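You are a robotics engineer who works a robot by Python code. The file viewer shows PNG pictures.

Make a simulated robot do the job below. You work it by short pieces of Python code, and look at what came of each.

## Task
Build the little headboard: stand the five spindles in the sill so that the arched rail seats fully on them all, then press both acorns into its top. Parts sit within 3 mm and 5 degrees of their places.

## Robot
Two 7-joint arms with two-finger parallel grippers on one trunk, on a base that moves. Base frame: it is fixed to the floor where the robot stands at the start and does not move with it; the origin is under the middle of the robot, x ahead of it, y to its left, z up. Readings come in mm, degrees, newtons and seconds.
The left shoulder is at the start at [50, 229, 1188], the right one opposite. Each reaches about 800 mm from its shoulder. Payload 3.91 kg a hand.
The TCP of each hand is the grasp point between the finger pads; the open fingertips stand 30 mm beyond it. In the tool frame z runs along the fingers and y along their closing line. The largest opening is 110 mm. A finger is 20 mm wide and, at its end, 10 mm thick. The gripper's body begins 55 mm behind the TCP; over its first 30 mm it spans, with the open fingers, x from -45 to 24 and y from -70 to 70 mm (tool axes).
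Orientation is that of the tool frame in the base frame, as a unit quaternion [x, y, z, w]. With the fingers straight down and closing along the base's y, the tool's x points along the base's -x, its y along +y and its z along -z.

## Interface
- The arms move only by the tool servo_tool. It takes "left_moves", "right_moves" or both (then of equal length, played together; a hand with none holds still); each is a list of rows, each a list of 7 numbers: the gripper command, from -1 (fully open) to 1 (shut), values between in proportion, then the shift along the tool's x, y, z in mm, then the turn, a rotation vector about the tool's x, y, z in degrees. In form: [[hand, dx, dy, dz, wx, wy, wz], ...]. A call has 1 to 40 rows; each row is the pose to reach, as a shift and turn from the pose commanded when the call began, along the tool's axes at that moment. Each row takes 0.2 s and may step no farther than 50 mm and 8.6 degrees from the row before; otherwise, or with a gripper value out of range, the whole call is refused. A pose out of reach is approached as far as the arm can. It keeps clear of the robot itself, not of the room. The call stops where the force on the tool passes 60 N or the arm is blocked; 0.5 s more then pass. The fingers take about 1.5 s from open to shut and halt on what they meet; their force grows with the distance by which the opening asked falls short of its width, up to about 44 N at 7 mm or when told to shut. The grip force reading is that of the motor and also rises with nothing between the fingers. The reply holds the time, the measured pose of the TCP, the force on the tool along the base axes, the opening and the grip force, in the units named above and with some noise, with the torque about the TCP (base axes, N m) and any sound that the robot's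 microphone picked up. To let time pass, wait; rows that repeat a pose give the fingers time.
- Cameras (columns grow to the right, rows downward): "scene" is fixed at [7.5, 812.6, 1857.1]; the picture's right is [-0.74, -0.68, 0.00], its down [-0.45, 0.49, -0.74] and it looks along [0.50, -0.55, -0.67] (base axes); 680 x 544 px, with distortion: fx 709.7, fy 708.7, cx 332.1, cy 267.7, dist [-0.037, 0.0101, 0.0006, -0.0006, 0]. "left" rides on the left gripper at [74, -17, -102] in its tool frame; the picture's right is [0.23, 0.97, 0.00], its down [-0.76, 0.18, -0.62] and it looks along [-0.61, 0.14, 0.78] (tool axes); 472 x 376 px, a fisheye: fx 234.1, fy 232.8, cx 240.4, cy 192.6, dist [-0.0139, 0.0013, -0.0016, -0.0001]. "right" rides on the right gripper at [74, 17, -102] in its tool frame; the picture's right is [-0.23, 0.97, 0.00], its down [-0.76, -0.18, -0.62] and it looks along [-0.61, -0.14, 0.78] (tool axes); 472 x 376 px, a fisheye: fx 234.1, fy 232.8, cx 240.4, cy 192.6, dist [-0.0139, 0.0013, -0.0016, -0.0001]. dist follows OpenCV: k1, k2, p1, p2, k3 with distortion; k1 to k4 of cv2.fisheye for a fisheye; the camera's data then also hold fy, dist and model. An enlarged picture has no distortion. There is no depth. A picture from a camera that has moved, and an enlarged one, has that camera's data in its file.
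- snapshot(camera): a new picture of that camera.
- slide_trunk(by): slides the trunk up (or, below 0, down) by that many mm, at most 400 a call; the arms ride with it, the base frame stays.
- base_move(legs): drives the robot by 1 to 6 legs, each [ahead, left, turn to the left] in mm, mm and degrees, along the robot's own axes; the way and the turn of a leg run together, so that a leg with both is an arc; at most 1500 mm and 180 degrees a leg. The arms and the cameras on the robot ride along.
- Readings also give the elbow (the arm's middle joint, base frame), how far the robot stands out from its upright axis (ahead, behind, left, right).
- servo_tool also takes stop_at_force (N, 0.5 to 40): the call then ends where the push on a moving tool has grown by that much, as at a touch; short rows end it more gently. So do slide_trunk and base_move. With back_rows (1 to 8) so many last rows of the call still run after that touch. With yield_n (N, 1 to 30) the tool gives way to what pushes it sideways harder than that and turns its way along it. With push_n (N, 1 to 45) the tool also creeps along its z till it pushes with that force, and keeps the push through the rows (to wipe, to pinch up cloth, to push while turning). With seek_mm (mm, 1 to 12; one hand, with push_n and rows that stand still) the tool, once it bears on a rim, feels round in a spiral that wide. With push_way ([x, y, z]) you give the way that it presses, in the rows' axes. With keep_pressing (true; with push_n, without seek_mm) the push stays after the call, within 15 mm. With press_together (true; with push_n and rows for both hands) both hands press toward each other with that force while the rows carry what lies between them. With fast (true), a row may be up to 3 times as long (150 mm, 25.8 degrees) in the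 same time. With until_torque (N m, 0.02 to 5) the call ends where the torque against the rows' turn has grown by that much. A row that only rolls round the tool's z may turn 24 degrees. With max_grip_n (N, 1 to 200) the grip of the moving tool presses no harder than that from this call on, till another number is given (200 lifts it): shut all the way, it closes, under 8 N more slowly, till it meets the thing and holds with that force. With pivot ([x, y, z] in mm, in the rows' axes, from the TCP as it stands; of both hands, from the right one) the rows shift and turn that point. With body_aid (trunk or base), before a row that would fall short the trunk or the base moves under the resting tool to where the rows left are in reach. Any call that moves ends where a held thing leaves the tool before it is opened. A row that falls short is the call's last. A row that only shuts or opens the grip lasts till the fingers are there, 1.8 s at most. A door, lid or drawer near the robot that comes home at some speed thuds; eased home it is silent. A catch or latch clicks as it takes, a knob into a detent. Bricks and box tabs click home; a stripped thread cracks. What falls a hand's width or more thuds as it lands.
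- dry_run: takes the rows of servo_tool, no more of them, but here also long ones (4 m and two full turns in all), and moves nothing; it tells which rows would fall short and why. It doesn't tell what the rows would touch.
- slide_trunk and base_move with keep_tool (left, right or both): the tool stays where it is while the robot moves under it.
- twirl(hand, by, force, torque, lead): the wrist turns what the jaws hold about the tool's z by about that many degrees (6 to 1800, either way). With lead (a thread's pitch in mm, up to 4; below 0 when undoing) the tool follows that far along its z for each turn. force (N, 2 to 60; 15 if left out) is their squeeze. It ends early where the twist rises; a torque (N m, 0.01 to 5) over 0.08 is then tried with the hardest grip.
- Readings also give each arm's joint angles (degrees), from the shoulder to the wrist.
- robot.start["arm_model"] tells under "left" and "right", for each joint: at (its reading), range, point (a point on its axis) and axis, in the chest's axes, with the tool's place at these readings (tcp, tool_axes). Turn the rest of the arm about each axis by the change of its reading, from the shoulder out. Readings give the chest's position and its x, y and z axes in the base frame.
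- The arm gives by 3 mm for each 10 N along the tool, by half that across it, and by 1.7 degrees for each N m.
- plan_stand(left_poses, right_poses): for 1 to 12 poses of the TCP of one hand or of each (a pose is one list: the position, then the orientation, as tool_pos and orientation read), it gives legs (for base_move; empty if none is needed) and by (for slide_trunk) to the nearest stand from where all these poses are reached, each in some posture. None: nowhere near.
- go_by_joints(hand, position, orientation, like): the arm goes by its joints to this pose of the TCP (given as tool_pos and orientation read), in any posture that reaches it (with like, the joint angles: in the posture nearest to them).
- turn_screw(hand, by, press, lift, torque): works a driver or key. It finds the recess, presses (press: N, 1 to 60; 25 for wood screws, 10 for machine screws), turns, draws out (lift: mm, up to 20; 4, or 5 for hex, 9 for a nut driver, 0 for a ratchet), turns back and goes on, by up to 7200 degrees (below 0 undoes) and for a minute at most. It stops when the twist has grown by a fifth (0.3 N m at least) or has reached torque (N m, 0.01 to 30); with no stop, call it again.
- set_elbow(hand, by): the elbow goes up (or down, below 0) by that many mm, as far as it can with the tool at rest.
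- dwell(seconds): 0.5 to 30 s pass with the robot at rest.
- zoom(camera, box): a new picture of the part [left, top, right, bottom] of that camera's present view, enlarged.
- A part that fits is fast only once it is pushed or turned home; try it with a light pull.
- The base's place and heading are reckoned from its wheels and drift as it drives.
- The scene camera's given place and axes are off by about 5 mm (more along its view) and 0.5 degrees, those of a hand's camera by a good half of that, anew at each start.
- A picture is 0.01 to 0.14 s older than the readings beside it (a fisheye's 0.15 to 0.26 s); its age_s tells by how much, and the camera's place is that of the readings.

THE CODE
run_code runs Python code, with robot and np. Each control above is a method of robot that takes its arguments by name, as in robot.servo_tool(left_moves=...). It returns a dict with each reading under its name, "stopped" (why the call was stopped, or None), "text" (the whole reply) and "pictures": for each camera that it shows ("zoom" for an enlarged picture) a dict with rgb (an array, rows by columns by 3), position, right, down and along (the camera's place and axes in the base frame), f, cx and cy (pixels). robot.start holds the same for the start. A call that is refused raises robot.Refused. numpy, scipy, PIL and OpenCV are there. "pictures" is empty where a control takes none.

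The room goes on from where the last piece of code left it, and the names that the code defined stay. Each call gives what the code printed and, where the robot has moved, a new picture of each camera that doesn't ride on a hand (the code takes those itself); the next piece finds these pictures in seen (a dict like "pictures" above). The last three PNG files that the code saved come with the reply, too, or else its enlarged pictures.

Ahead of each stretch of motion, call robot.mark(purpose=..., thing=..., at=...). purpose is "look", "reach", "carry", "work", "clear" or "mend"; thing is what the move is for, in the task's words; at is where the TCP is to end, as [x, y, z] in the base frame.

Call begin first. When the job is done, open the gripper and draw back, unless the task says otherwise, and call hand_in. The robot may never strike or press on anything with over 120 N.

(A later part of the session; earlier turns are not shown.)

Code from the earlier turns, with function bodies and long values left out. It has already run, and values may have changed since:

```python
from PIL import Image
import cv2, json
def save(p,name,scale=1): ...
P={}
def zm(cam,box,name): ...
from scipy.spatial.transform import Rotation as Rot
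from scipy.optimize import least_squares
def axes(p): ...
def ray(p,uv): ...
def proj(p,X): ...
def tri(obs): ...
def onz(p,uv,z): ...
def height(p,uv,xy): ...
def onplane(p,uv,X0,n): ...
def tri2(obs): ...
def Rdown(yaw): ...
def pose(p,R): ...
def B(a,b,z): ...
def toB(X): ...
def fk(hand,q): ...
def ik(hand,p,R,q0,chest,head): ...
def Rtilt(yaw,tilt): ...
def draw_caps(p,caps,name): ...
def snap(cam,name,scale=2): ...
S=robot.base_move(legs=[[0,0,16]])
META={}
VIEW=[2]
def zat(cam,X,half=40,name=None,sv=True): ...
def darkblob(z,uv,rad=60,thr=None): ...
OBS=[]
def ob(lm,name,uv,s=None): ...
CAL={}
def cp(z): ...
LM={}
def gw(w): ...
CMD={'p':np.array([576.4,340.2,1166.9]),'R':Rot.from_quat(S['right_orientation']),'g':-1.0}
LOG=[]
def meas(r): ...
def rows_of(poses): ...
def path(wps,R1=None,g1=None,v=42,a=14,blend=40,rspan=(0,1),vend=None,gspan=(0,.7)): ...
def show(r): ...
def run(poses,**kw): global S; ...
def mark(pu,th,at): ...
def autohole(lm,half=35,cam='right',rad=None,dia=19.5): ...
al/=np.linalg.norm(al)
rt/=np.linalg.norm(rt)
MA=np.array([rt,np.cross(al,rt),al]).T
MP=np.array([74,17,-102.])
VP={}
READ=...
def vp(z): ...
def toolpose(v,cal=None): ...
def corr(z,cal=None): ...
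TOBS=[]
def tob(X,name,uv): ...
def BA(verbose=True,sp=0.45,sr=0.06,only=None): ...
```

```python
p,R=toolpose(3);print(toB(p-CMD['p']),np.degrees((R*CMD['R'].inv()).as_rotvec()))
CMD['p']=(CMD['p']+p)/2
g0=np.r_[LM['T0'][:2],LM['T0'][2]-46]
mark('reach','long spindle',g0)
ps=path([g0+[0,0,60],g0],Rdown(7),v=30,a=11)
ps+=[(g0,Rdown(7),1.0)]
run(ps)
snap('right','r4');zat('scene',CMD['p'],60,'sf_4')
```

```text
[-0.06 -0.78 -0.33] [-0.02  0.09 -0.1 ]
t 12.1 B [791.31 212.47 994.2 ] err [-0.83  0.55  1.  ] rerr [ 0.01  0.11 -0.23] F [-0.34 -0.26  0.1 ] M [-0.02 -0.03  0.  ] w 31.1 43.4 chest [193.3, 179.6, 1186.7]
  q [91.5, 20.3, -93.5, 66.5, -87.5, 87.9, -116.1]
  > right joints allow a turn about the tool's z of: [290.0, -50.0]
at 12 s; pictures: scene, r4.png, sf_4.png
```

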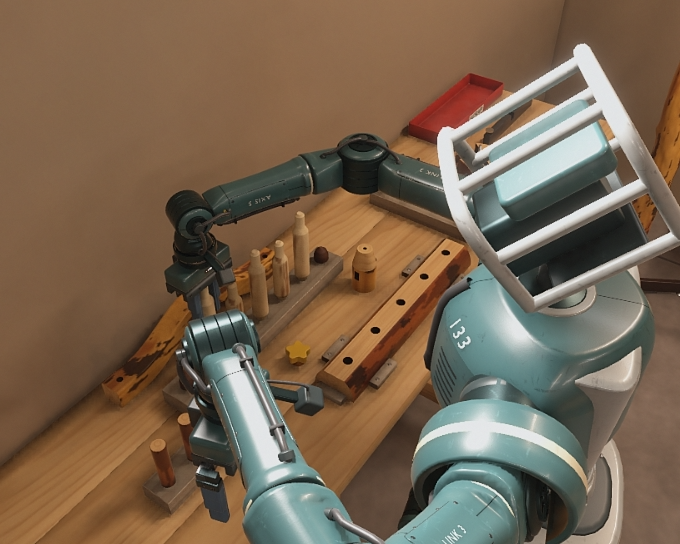

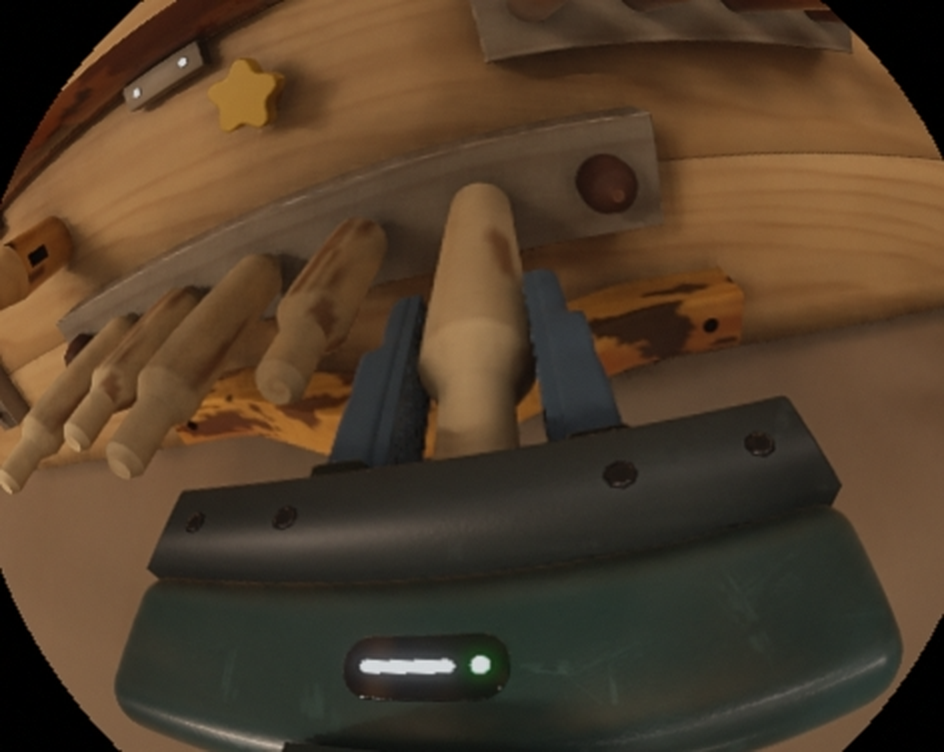

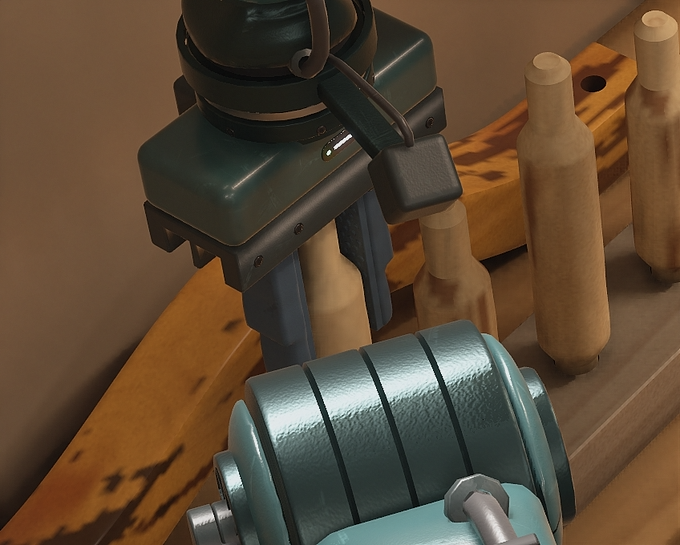

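```python
autohole('RL',dia=12.5)
def montage(lms,name,half=22,cam='right'):
    tiles=[];info=[]
    for l in lms:
        z=zat(cam,LM[l],half,f'{l}_{VIEW[0]}m',False);uv=proj(cp(z),LM[l])
        d=np.linalg.norm(LM[l]-z['position']);depth=(LM[l]-z['position'])@z['along']
        sc=300/(30*z['f']/depth*(d/depth)**.5)
        M=np.array([[sc,0,150-sc*uv[0]],[0,sc,150-sc*uv[1]]])
        t=cv2.warpAffine(z['rgb'],M,(300,300),flags=cv2.INTER_CUBIC).astype(float)
        lo,hi=np.percentile(t,[1,99.5]);t=np.clip((t-lo)/(hi-lo)*255,0,255).astype(np.uint8)
        rr={'T':5.55,'A':3.0}.get(l[0])
        if rr:
            ring=proj(cp(z),[LM[l]+rr*np.array([np.cos(a),np.sin(a),0]) for a in np.linspace(0,2*np.pi,16,endpoint=False)])
            for q_ in ring: cv2.circle(t,tuple(int(round(v)) for v in M@np.r_[q_,1]),1,(0,255,255),-1)
        cv2.circle(t,(150,150),1,(0,255,255),-1);cv2.putText(t,l,(5,20),0,.6,(255,255,255),1)
        tiles.append(t);info.append((l,z,uv,sc))
    while len(tiles)%3: tiles.append(np.zeros((300,300,3),np.uint8))
    Image.fromarray(np.vstack([np.hstack(tiles[i:i+3]) for i in range(0,len(tiles),3)])).save(name+'.png')
    META[name]=info
def pick(name,d):
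    for i,(l,z,uv,sc) in enumerate(META[name]):
        if l in d:
            OBS.append((l,z,uv+(np.array(d[l],float)-[150+300*(i%3),150+300*(i//3)])/sc))
montage(['T1','T2','T3','T4','A0','K0','K1','K2','RR'],'m4')
zat('right',CMD['p']-[0,0,60],70,'held0')
```

```text
RL [199.52 254.49] [37.23 54.23] (np.float64(9.441280451128716), array([208.53, 257.33]), array([37.04, 54.43])) True
at 12 s; pictures: m4.png, held0.png
```

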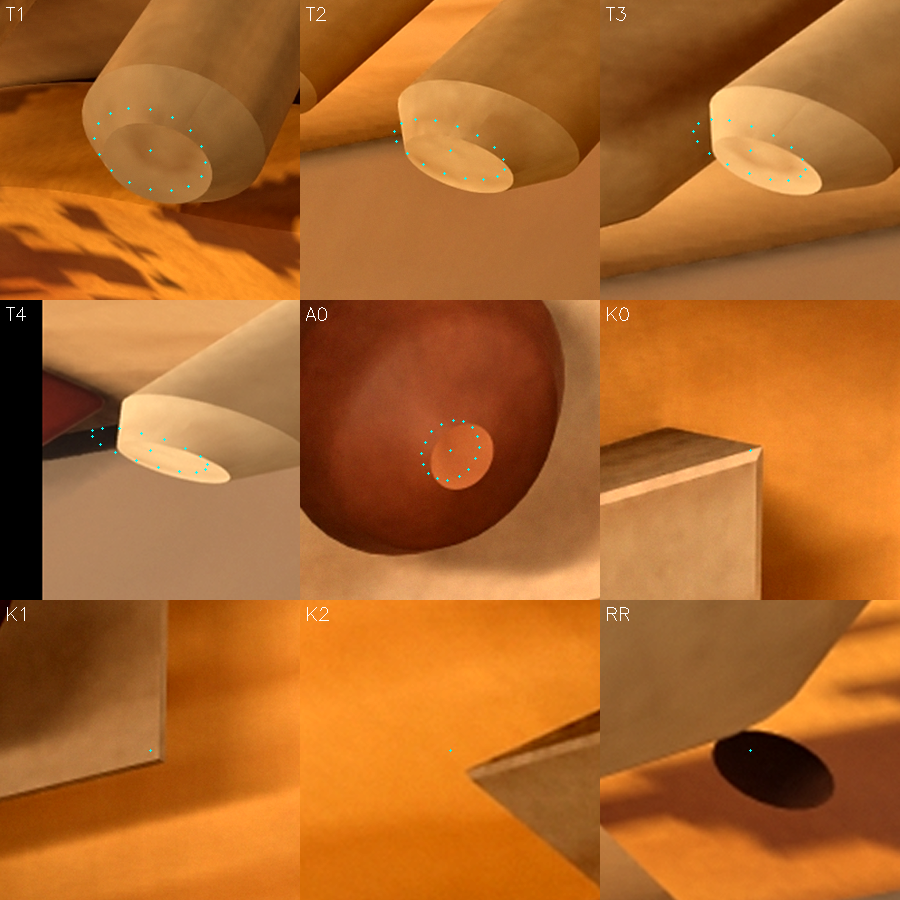

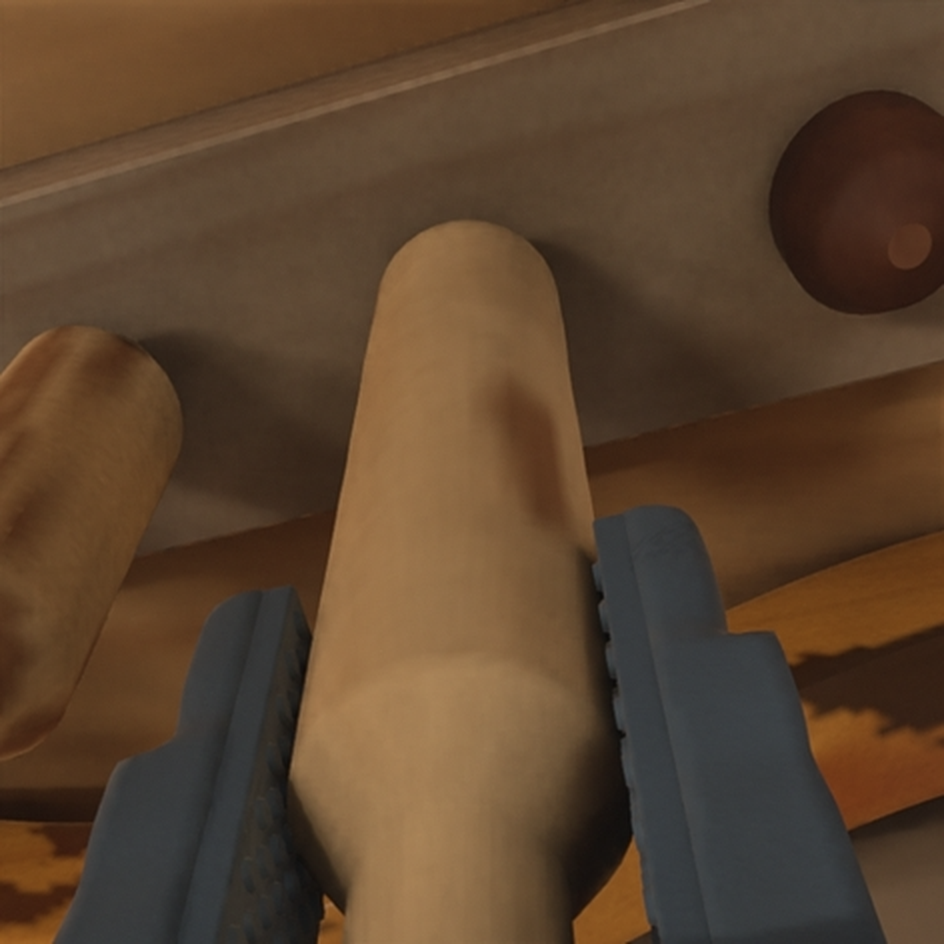

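```python
pick('m4',{'T1':(156,163),'T2':(459,164),'T3':(767,165),'T4':(173,462),'A0':(462,456),'K0':(759,453),'K1':(161,760),'K2':(471,773),'RR':(773,770)})
BA(only='HT')
h=LM['H2'];tgt=np.r_[h[:2],1056]
mark('carry','long spindle',np.r_[h[:2],1004])
ps=path([g0+[0,0,85],B(715,175,1080),tgt+[0,0,15],tgt],blend=[35,50,30],v=38,a=10)
print(len(ps),robot.dry_run(right_moves=rows_of(ps))['text'])
for p,_,_ in ps: print(toB(p))
run(ps)
snap('right','r5');zat('scene',h+[0,0,25],45,'s5');zat('right',h,35,'z5')
```

```text
scene [-0.51 -7.17 -6.88 -0.12 -0.34 -0.25] [3.36 2.77 2.96 0.12 0.14 0.17]
right [-2.8   0.02  0.35  0.06  0.15 -0.27] [0.49 0.4  0.65 0.13 0.12 0.15]
('v', 2) [ 0.37 -0.07 -0.19 -0.03 -0.01 -0.01] 
('v', 3) [-0.05  0.46  0.77  0.06 -0.02  0.22] 
('v', 4) [-0.31 -0.36 -0.43 -0.02  0.03 -0.16] 
H0 [584.96  75.08 846.53] [0.84 0.91 1.45]
H1 [584.47 -19.18 846.53] [0.99 1.12 1.44]
H2 [ 584.03 -113.45  846.54] [1.21 1.37 1.45]
H3 [ 583.56 -207.57  846.53] [1.47 1.64 1.46]
H4 [ 583.05 -301.74  846.53] [1.73 1.93 1.46]
T0 [ 792.32  212.28 1039.98] [0.63 0.44 0.85]
T1 [792.9  143.09 984.71] [0.72 0.6  0.98]
T2 [ 794.29   73.47 1009.52] [0.77 0.75 0.88]
T3 [795.21   3.83 983.79] [0.92 0.91 0.97]
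T4 [ 796.28  -65.84 1009.18] [1.09 1.08 1.  ]
rms 0.6158885080169808 [('K0', 'scene', 0, 1.8), ('T4', 'right', 3, 1.5), ('K0', 'right', 2, 1.4), ('K1', 'scene', 0, 1.4)]
tool res [0.92 0.47 0.45 0.19 0.94 0.67 1.35 0.96 0.72]
17 every row is in reach
[792.14 211.93 999.72]
[ 792.14  211.93 1015.54]
[ 792.14  211.93 1040.69]
[ 781.93  207.04 1071.84]
[ 751.38  192.32 1079.14]
[ 722.83  171.68 1079.44]
[ 701.56  143.55 1078.98]
[ 686.25  111.68 1078.02]
[ 671.63   79.48 1077.02]
[ 657.     47.27 1076.01]
[ 642.38   15.07 1075.01]
[ 627.76  -17.14 1074.01]
[ 613.13  -49.34 1073.  ]
[ 599.28  -79.86 1072.05]
[ 589.35 -101.73 1069.64]
[ 584.43 -112.56 1061.46]
[ 584.03 -113.45 1056.  ]
t 15.9 B [ 584.39 -112.87 1057.3 ] err [0.37 0.58 1.3 ] rerr [ 0.01  0.11 -0.23] F [ 0.01  0.1  -0.1 ] M [ 0.02 -0.    0.01] w 30.4 43.7 chest [192.1, 179.6, 1188.0]
  q [98.9, 96.1, -84.6, 135.4, -80.4, 100.7, -122.2]
  > right joints allow a turn about the tool's z of: [290.0, -50.0]
at 16 s; pictures: scene, r5.png, s5.png, z5.png
```

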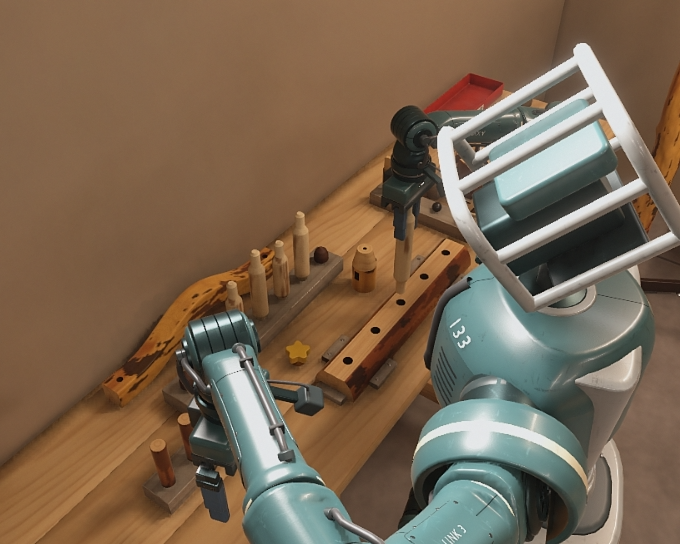

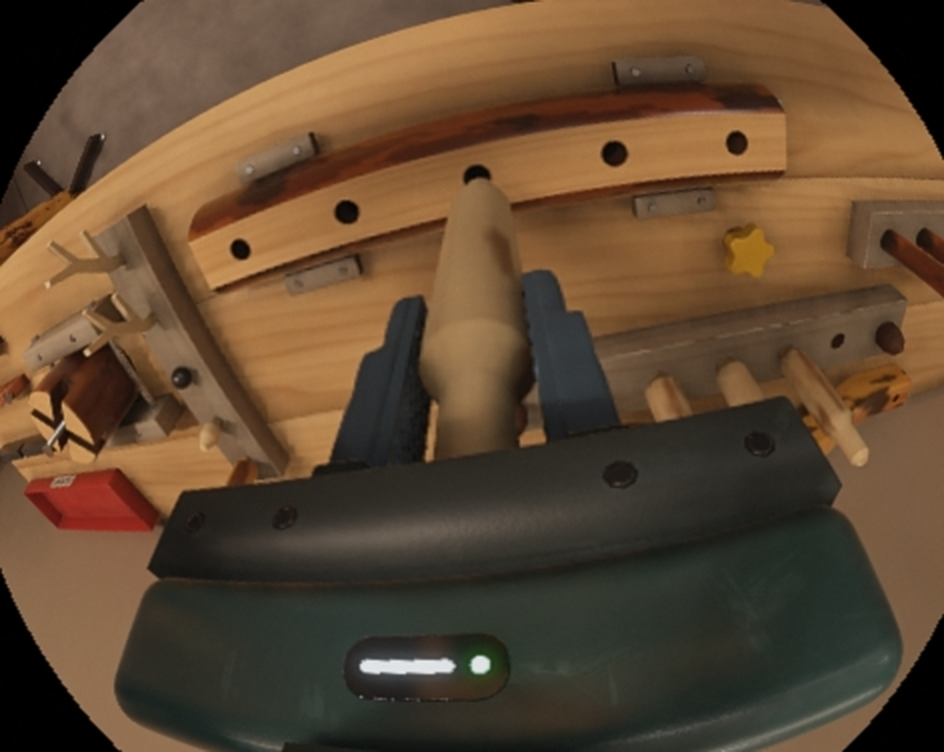

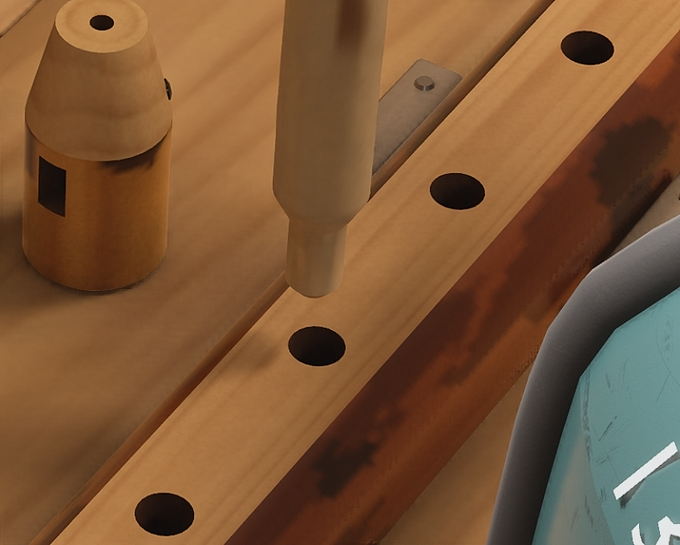

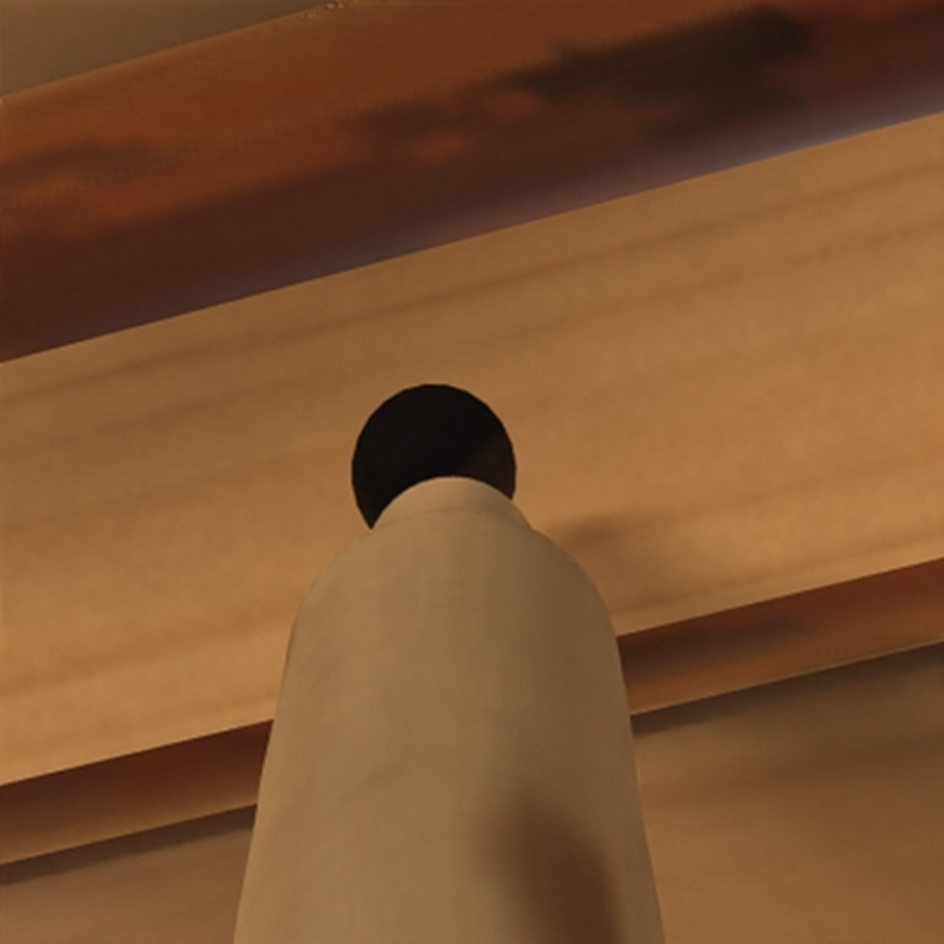

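```python
for l in ['H0','H1','H3','H4']: autohole(l)
ob('H2','z5',(433.5,468))
BA(only='HT')
X,e=tri([(cp('s5'),(314.5,277)),(cp('z5'),(454/2-.25,563/2-.25))]);p,R=toolpose(5)
print(toB(X),e,toB(X-LM['H2']),toB(p),toB(X-p),np.degrees((R*CMD['R'].inv()).as_rotvec()))
```

```text
H0 [179.52 282.09] [48.45 74.45] (np.float64(9.4626040211631), array([173.19, 275.06]), array([46.89, 72.5 ])) True
H1 [203.73 261.48] [68.4  85.94] (np.float64(11.458962033066683), array([195.6, 253.4]), array([66.68, 84.  ])) True
H3 [251.93 251.13] [71.74 86.54] (np.float64(11.552295072018588), array([243.36, 243.38]), array([69.87, 84.69])) True
H4 [259.46 256.11] [51.68 74.17] (np.float64(9.12993072354868), array([252.64, 250.04]), array([50.11, 72.27])) True
scene [-2.95 -4.54 -3.29 -0.03 -0.38 -0.39] [2.86 2.02 2.42 0.08 0.14 0.11]
right [-2.74  0.11  0.24  0.04  0.11 -0.09] [0.49 0.37 0.67 0.13 0.09 0.09]
('v', 3) [-0.04  0.17  0.68  0.06 -0.03  0.22] 
('v', 4) [-0.23 -0.53 -0.85 -0.03  0.04 -0.16] 
('v', 5) [ 0.28  0.23  0.13  0.02 -0.02 -0.02] 
H0 [584.26  74.56 844.2 ] [0.7  0.57 0.94]
H1 [583.56 -20.12 844.2 ] [0.71 0.58 0.94]
H2 [ 582.39 -114.64  844.23] [0.76 0.64 0.95]
H3 [ 582.17 -209.31  844.19] [0.84 0.8  0.96]
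H4 [ 581.35 -303.78  844.19] [0.95 1.03 0.96]
T0 [ 792.53  211.99 1039.56] [0.63 0.41 0.87]
T1 [792.97 142.6  983.99] [0.69 0.54 0.98]
T2 [ 794.15   72.69 1008.8 ] [0.67 0.65 0.88]
T3 [794.88   2.84 982.92] [0.76 0.75 0.94]
T4 [ 795.73  -67.13 1008.32] [0.84 0.87 0.95]
rms 0.6401194956495959 [('K0', 'scene', 0, 1.7), ('T4', 'right', 3, 1.5), ('K1', 'scene', 0, 1.5), ('RL', 'right', 3, 1.2)]
tool res [0.87 0.53 0.59 0.32 1.   0.88 1.23 1.09 0.86]
[ 584.75 -112.85  876.77] [0.05 0.05] [ 2.35  1.79 32.53] [ 584.79 -113.82 1056.7 ] [  -0.05    0.97 -179.93] [ 0.03  0.1  -0.26]
at 16 s; pictures: 149_zoom.png, 151_zoom.png, 153_zoom.png
```

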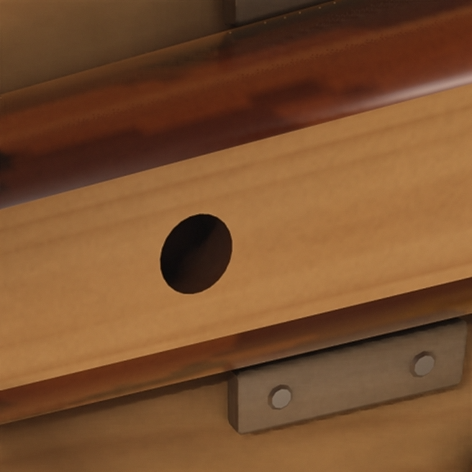

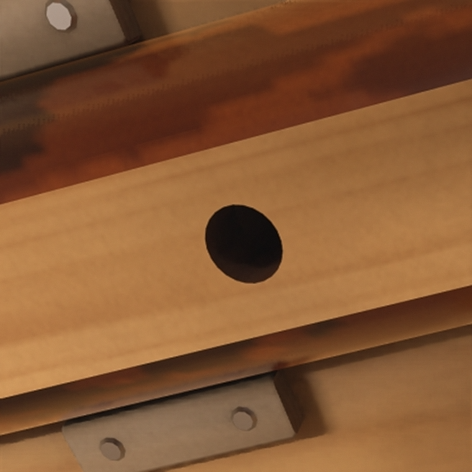

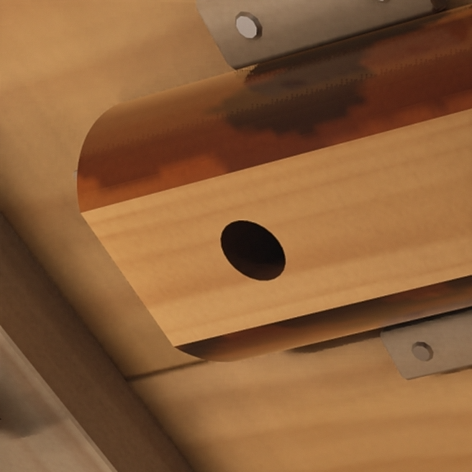

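```python
t=CMD['p']+B(-2.1,-1.8,0)
mark('carry','long spindle',np.r_[t[:2],998])
ps=path([np.r_[t[:2],1042],np.r_[t[:2],992]],v=5,a=5,blend=5)
run(ps,stop_at_force=10)
zat('scene',LM['H2']+[0,0,25],45,'s6');zat('right',CMD['p']-[0,0,60],70,'held1')
```

```text
t 19.3 B [ 582.5  -115.05  999.1 ] err [0.58 0.2  7.1 ] rerr [ 0.01  0.11 -0.23] F [ 1.16 -0.35  1.6 ] M [0.01 0.06 0.  ] w 30.4 44.2 chest [191.8, 179.7, 1188.4]
  q [91.7, 98.1, -91.5, 136.9, -89.9, 90.4, -123.4]
  > right joints allow a turn about the tool's z of: [290.0, -40.0]
  > stopped in row 14 (right hand): the force on the tool changed by as much as was asked; the commanded pose now lies on the row's line, as far along as the tool got
at 19 s; pictures: scene, s6.png, held1.png
```

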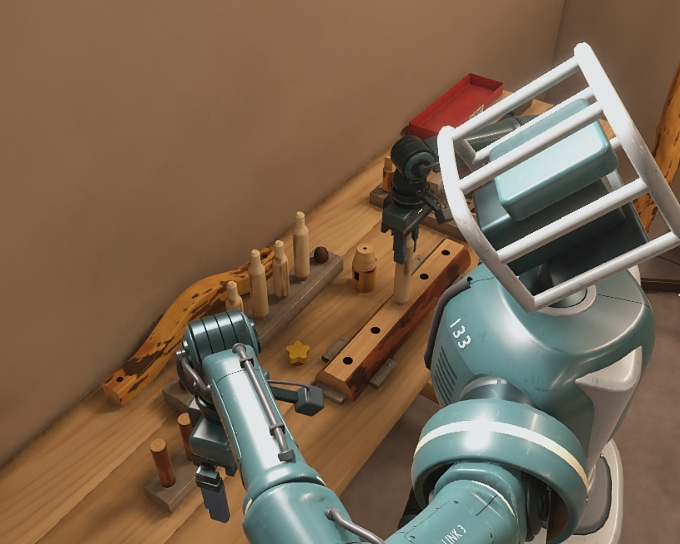

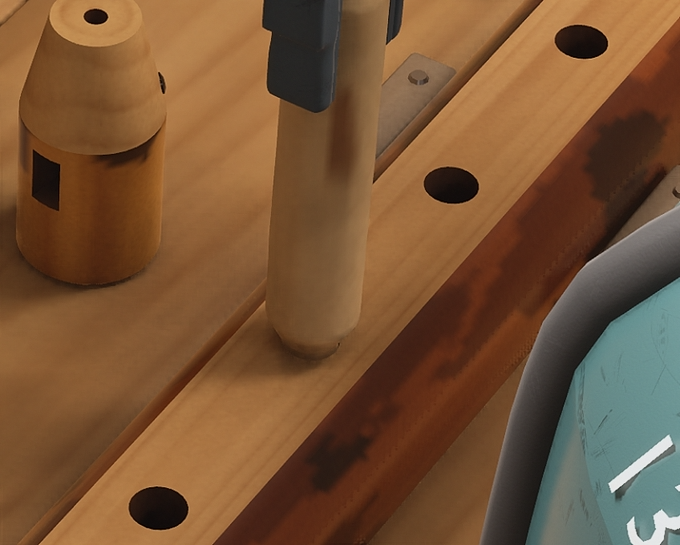

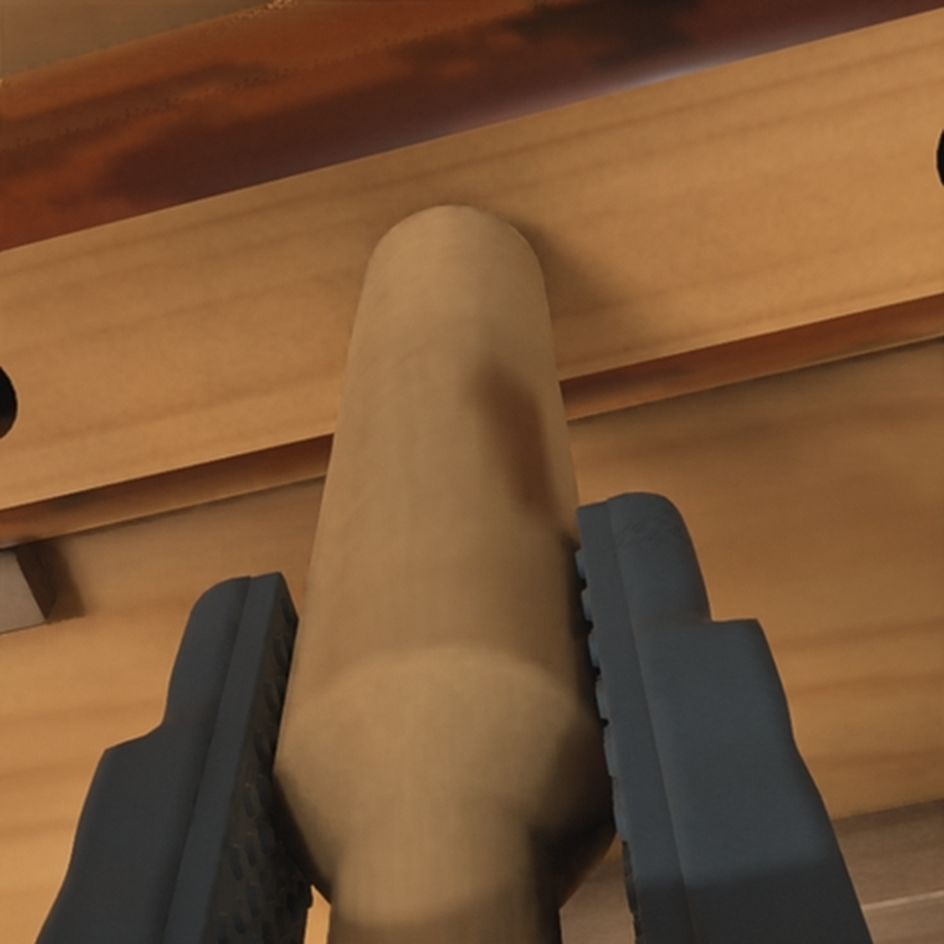

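```python
CMD['p']=np.r_[t[:2],998.9]+B(.3,.1,0);CMD['R']=Rot.from_rotvec(np.radians([0,0.1,-0.22]))*Rdown(7)
def run(poses,**kw):
    global S
    p0=CMD['p'];r=robot.servo_tool(right_moves=rows_of(poses),**kw);S=r;VIEW[0]+=1
    CMD['p'],CMD['R'],CMD['g']=poses[-1]
    if r['stopped'] and "on the row's line" in r['text']:
        m=meas(r)[0];pts=[p0]+[q[0] for q in poses];best=None
        for a,b in zip(pts[:-1],pts[1:]):
            if np.linalg.norm(b-a)<1e-6: continue
            x=a+(b-a)*np.clip((m-a)@(b-a)/((b-a)@(b-a)),0,1);d=np.linalg.norm(x-m)
            if best is None or d<best[0]:best=(d,x)
        CMD['p']=best[1];show(r)
    else:
        show(r)
        if r['stopped'] or 'push_n' in kw or 'yield_n' in kw: CMD['p'],CMD['R']=meas(r);print('  CMD reset')
    LOG.append((VIEW[0],dict(CMD),{k:v for k,v in r.items() if k!='pictures'}))
    return r
def zrows(zs,g=None): return [(np.r_[CMD['p'][:2],z],CMD['R'],CMD['g'] if g is None else g) for z in zs]
mark('work','long spindle',CMD['p'])
run(zrows([996,993,991,991,991]))
zat('scene',LM['H2']+[0,0,25],45,'s7');zat('right',meas(S)[0]-[0,0,60],70,'held2')
```

```text
t 20.5 B [ 582.13 -113.99  998.9 ] err [-0.09  1.16  7.9 ] rerr [-0.14 -0.21 -0.01] F [-1.07 -0.47 21.3 ] M [-0.14  0.16 -0.02] w 30.4 44.2 chest [190.3, 179.7, 1188.3]
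  q [91.4, 97.9, -91.4, 137.0, -90.2, 90.3, -123.1]
  > right_mean force: [-0.68, -1.06, 21.4]
  > right joints allow a turn about the tool's z of: [290.0, -40.0]
at 21 s; pictures: scene, s7.png, held2.png
```

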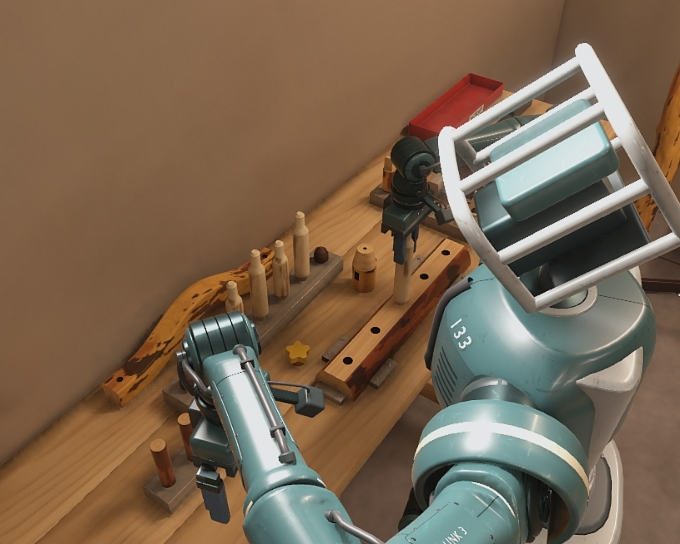

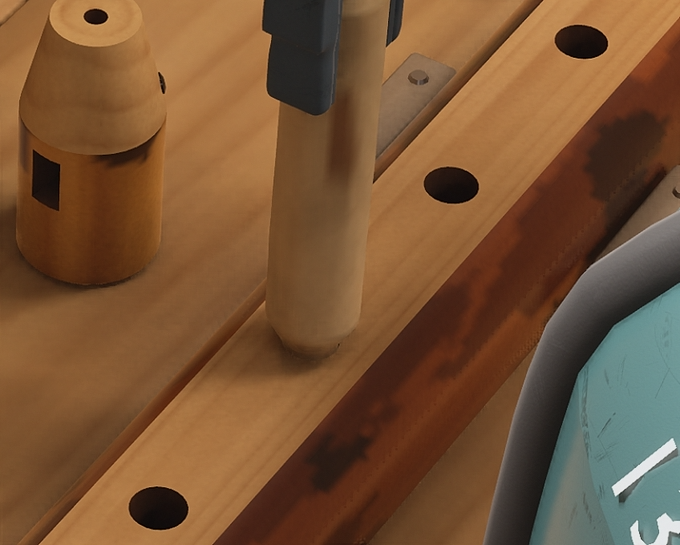

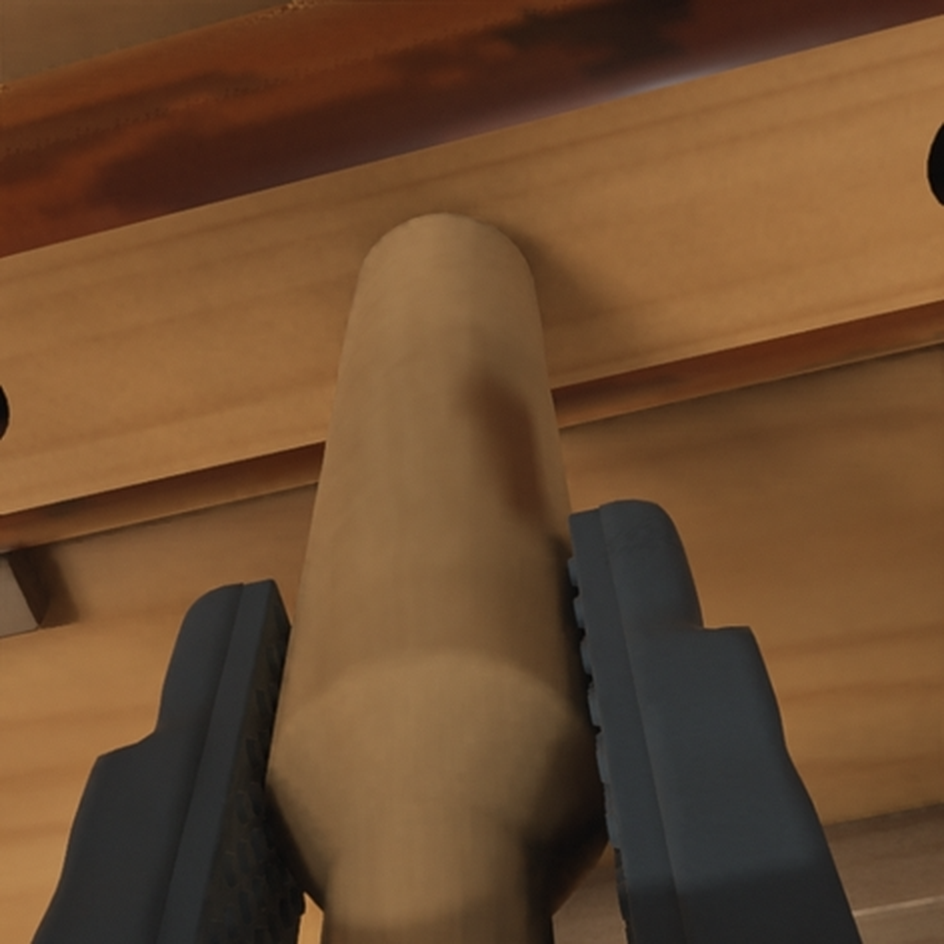

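```python
run(zrows([996,1000,1002,1002,1002]))
zat('scene',LM['H2']+[0,0,25],45,'s8')
Image.fromarray(np.hstack([cv2.resize(P[k]['rgb'][280:390,250:380],None,fx=3,fy=3,interpolation=cv2.INTER_CUBIC) for k in ('s6','s7','s8')])).save('cmp.png')
```

```text
t 21.6 B [ 581.6  -114.23 1001.  ] err [-0.63  0.93 -1.  ] rerr [ 0.1  -0.11  0.1 ] F [-0.01  0.71 -0.1 ] M [-0.   -0.02 -0.04] w 30.4 44.0 chest [192.3, 179.4, 1190.0]
  q [91.5, 98.0, -90.8, 137.1, -89.6, 90.7, -123.2]
  > right_mean force: [0.37, -0.11, -0.57]
  > right joints allow a turn about the tool's z of: [290.0, -40.0]
at 22 s; pictures: scene, s8.png, cmp.png
```

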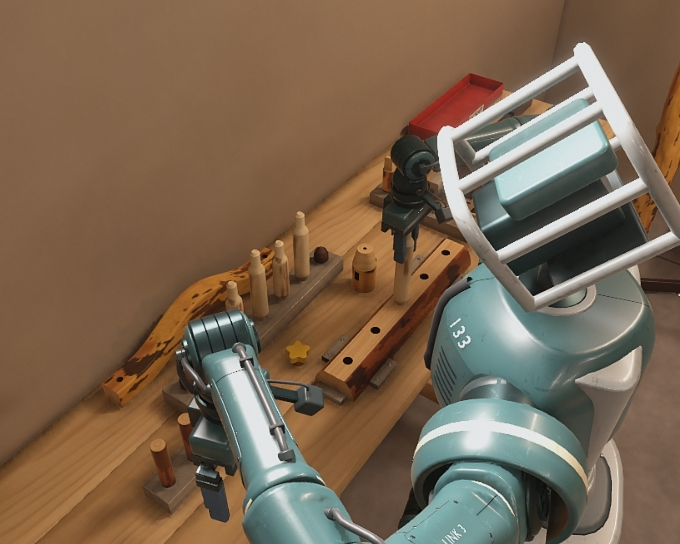

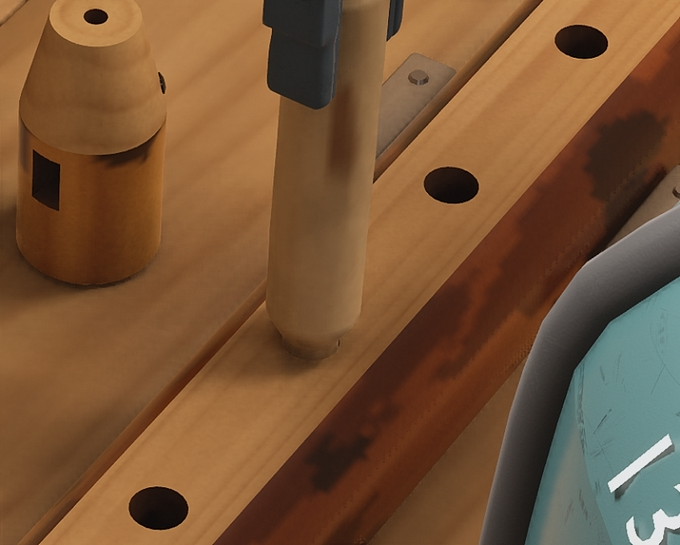

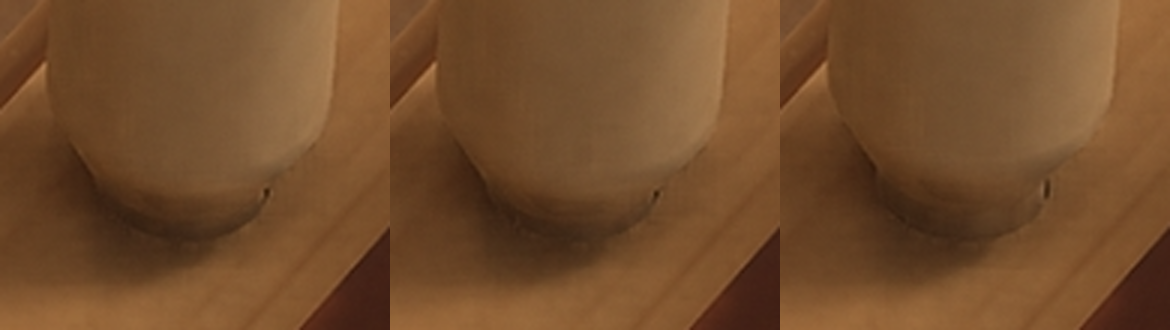

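```python
mark('work','long spindle',np.r_[CMD['p'][:2],998])
run(zrows([1012,1026,1036,1036,1028,1017,1008,1002,998,994,990,987,985,985,985]))
zat('scene',LM['H2']+[0,0,25],45,'s9',False)
print('pull')
run(zrows([990,994,996.5,996.5]))
```

```text
t 24.7 B [ 582.17 -112.89  997.3 ] err [-0.05  2.26 12.3 ] rerr [-0.17 -0.66  0.1 ] F [-0.15 -1.19 31.8 ] M [-0.15 -0.    0.  ] w 30.4 44.5 chest [191.7, 181.2, 1189.0]
  q [88.9, 98.0, -89.7, 137.2, -91.0, 89.2, -123.0]
  > right_mean force: [0.04, -0.97, 32.39]
  > right joints allow a turn about the tool's z of: [290.0, -40.0]
pull
t 25.8 B [ 581.6  -114.23  997.8 ] err [-0.63  0.93  1.3 ] rerr [ 0.05 -0.91 -0.01] F [2.05 0.24 2.1 ] M [ 0.02 -0.42  0.01] w 30.4 44.0 chest [193.1, 180.3, 1189.2]
  q [88.9, 98.4, -89.3, 137.6, -90.7, 89.3, -123.0]
  > right joints allow a turn about the tool's z of: [290.0, -40.0]
at 26 s; pictures: scene, 172_zoom.png
```

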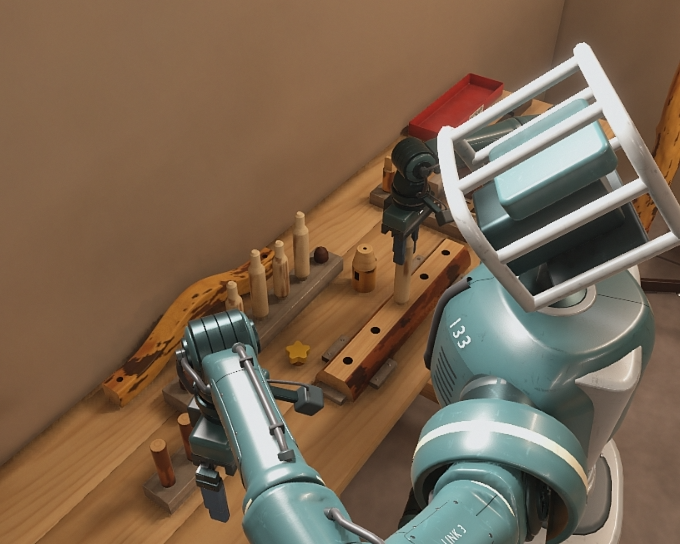

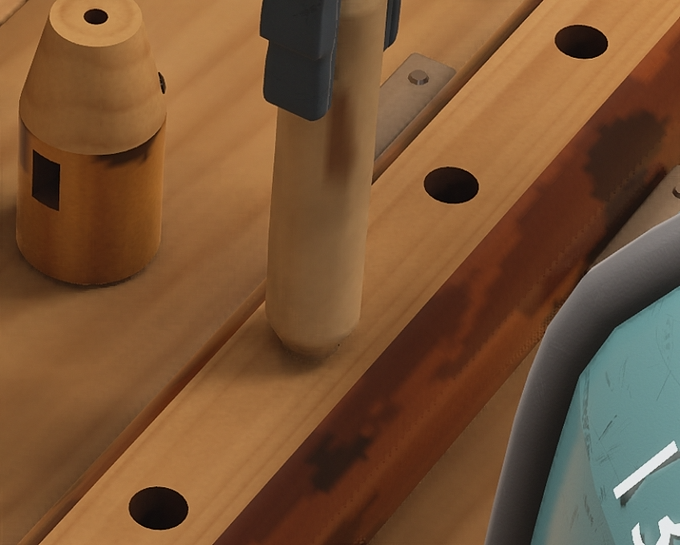

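```python
zat('scene',LM['H2']+[0,0,25],45,'s10',False)
run(zrows([998,999,999,999]))
zat('scene',LM['H2']+[0,0,25],45,'s11')
Image.fromarray(np.hstack([cv2.resize(P[k]['rgb'][280:390,250:380],None,fx=3,fy=3,interpolation=cv2.INTER_CUBIC) for k in ('s7','s9','s10','s11')])).save('cmp.png')
```

```text
t 26.7 B [ 580.99 -115.86  997.9 ] err [-1.24 -0.71 -1.1 ] rerr [-0.06 -0.79 -0.01] F [ 2.59  0.58 -1.6 ] M [ 0.   -0.37 -0.02] w 30.4 44.1 chest [193.4, 180.2, 1189.3]
  q [88.9, 98.5, -89.1, 137.7, -90.5, 89.4, -123.0]
  > right_mean force: [2.01, 0.11, -1.39]
  > right joints allow a turn about the tool's z of: [290.0, -40.0]
at 27 s; pictures: scene, s11.png, cmp.png
```

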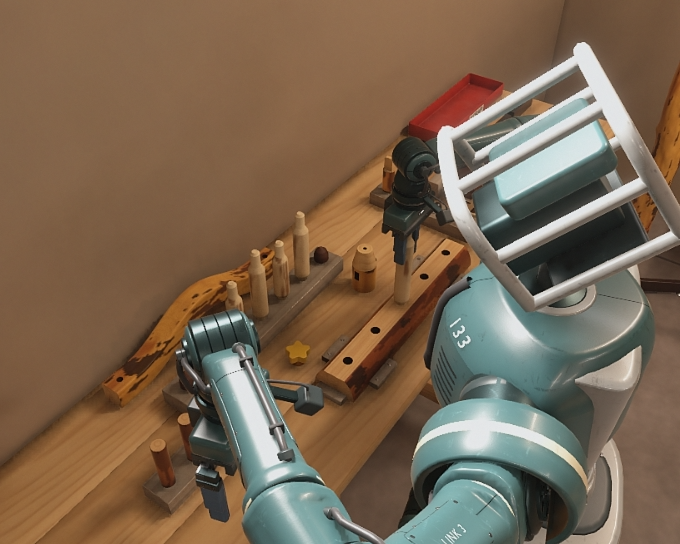

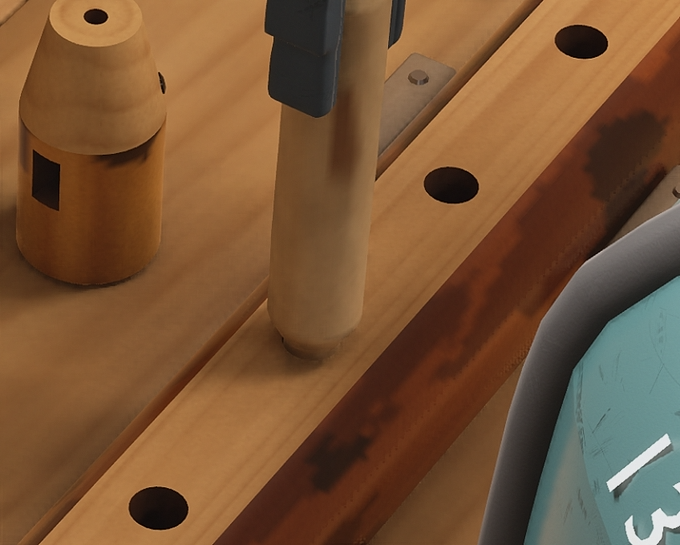

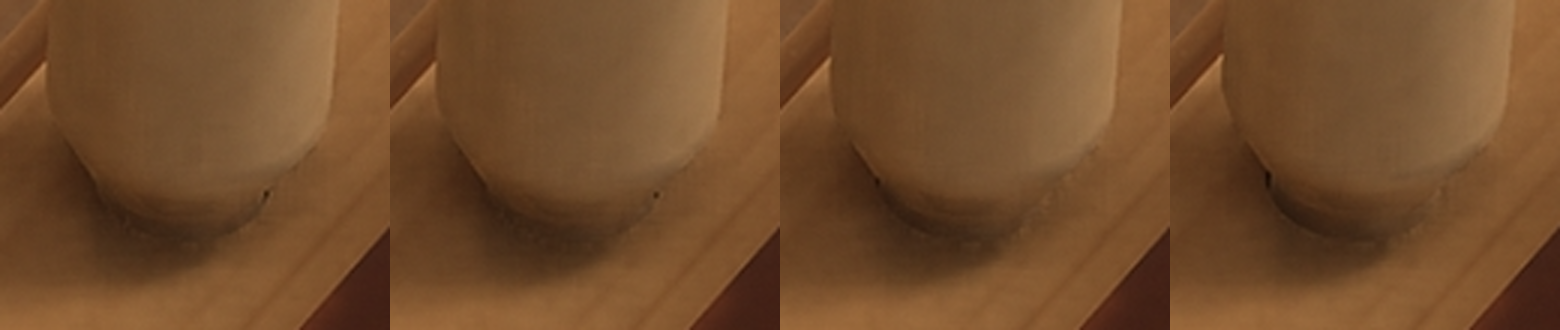

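```python
def chain(*parts):
    # parts: callables that build poses from CMD; CMD is restored afterwards
    keep=dict(CMD);out=[]
    for f in parts:
        ps=f();out+=ps;CMD['p'],CMD['R'],CMD['g']=ps[-1]
    CMD.update(keep);return out
mark('clear','long spindle',np.r_[CMD['p'][:2],1090])
run(zrows([996,995.5])+zrows([995.5],gw(58)))
def go_grasp(lm,thing,ztr,yaw=7):
    g=np.r_[LM[lm][:2],LM[lm][2]-46]
    mark('reach',thing,g)
    ps=chain(lambda:path([np.r_[CMD['p'][:2],ztr[0]],np.r_[g[:2],ztr[1]],g],Rdown(yaw),v=42,a=12,blend=28,rspan=(.2,.8)),lambda:[(g,Rdown(yaw),1.0)])
    d=robot.dry_run(right_moves=rows_of(ps))['text'];print(len(ps),d);assert d.startswith('every row')
    run(ps);return g
g0=go_grasp('T2','middle-length spindle',(1112,1085))
snap('right','r12');zat('scene',LM['H2']+[0,0,105],55,'s12')
```

```text
t 27.8 B [ 581.72 -114.85  994.1 ] err [-0.5   0.31 -1.4 ] rerr [-0.35  0.04 -0.01] F [-0.26  0.34 -0.4 ] M [-0.01  0.    0.  ] w 58.6 0.0 chest [193.1, 180.2, 1189.3]
  q [88.4, 98.0, -89.5, 137.3, -90.7, 89.4, -122.9]
  > right joints allow a turn about the tool's z of: [290.0, -40.0]
17 every row is in reach
t 32.1 B [793.45  73.37 960.6 ] err [-0.7   0.68 -2.2 ] rerr [0.   0.   0.34] F [ 1.13 -0.65  0.3 ] M [0.01 0.01 0.02] w 30.2 43.5 chest [192.5, 180.3, 1188.6]
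  q [85.1, 43.3, -89.1, 83.6, -93.4, 87.2, -122.3]
  > right joints allow a turn about the tool's z of: [290.0, -50.0]
at 32 s; pictures: scene, r12.png, s12.png
```

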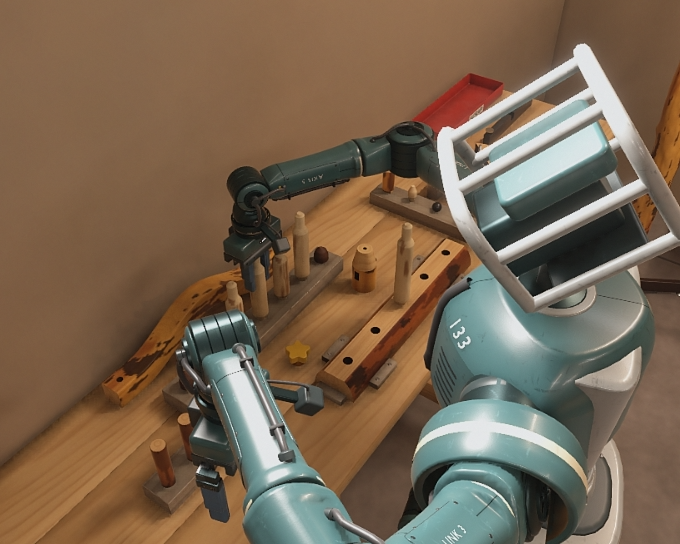

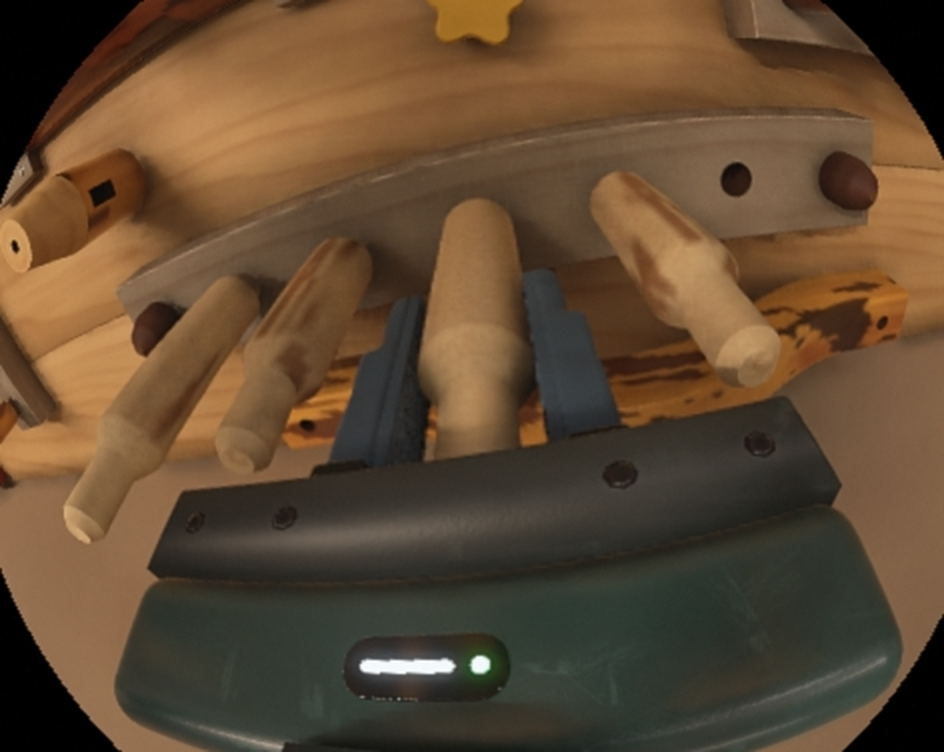

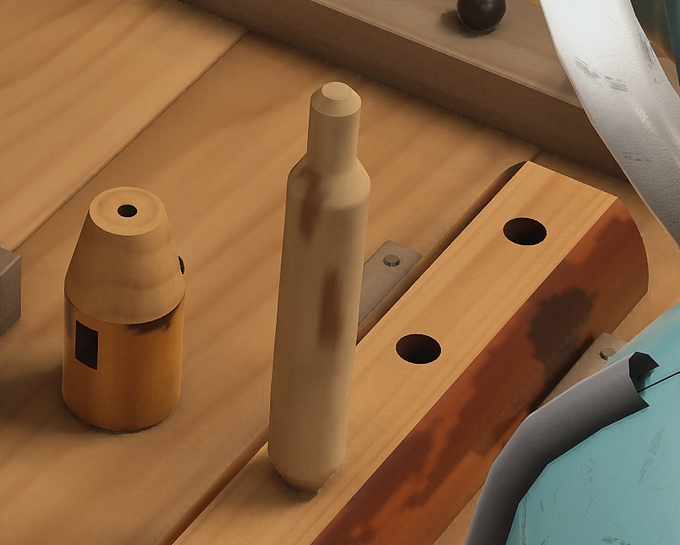

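```python
X,e=height(cp('s12'),(336,91),LM['H2']);print(toB(X),e)
autohole('RL',dia=12.3);autohole('RR',dia=12.3);autohole('BH',dia=8.2)
montage(['T1','T3','T4','A0','A1','K0','K1','K2','RR'],'m12')
```

```text
[ 582.47 -114.6  1045.65] 0.08765860606981893
RL [201.53 253.22] [18.54 39.94] (np.float64(1.9223048363981912), array([202.66, 251.67]), array([18.79, 40.68])) True
RR [245.37 218.21] [36.66 56.09] None False
BH [105.34 390.92] [ 8.85 23.48] (np.float64(1.9927301046114974), array([106.47, 392.56]), array([ 8.44, 22.94])) True
at 32 s; pictures: m12.png
```

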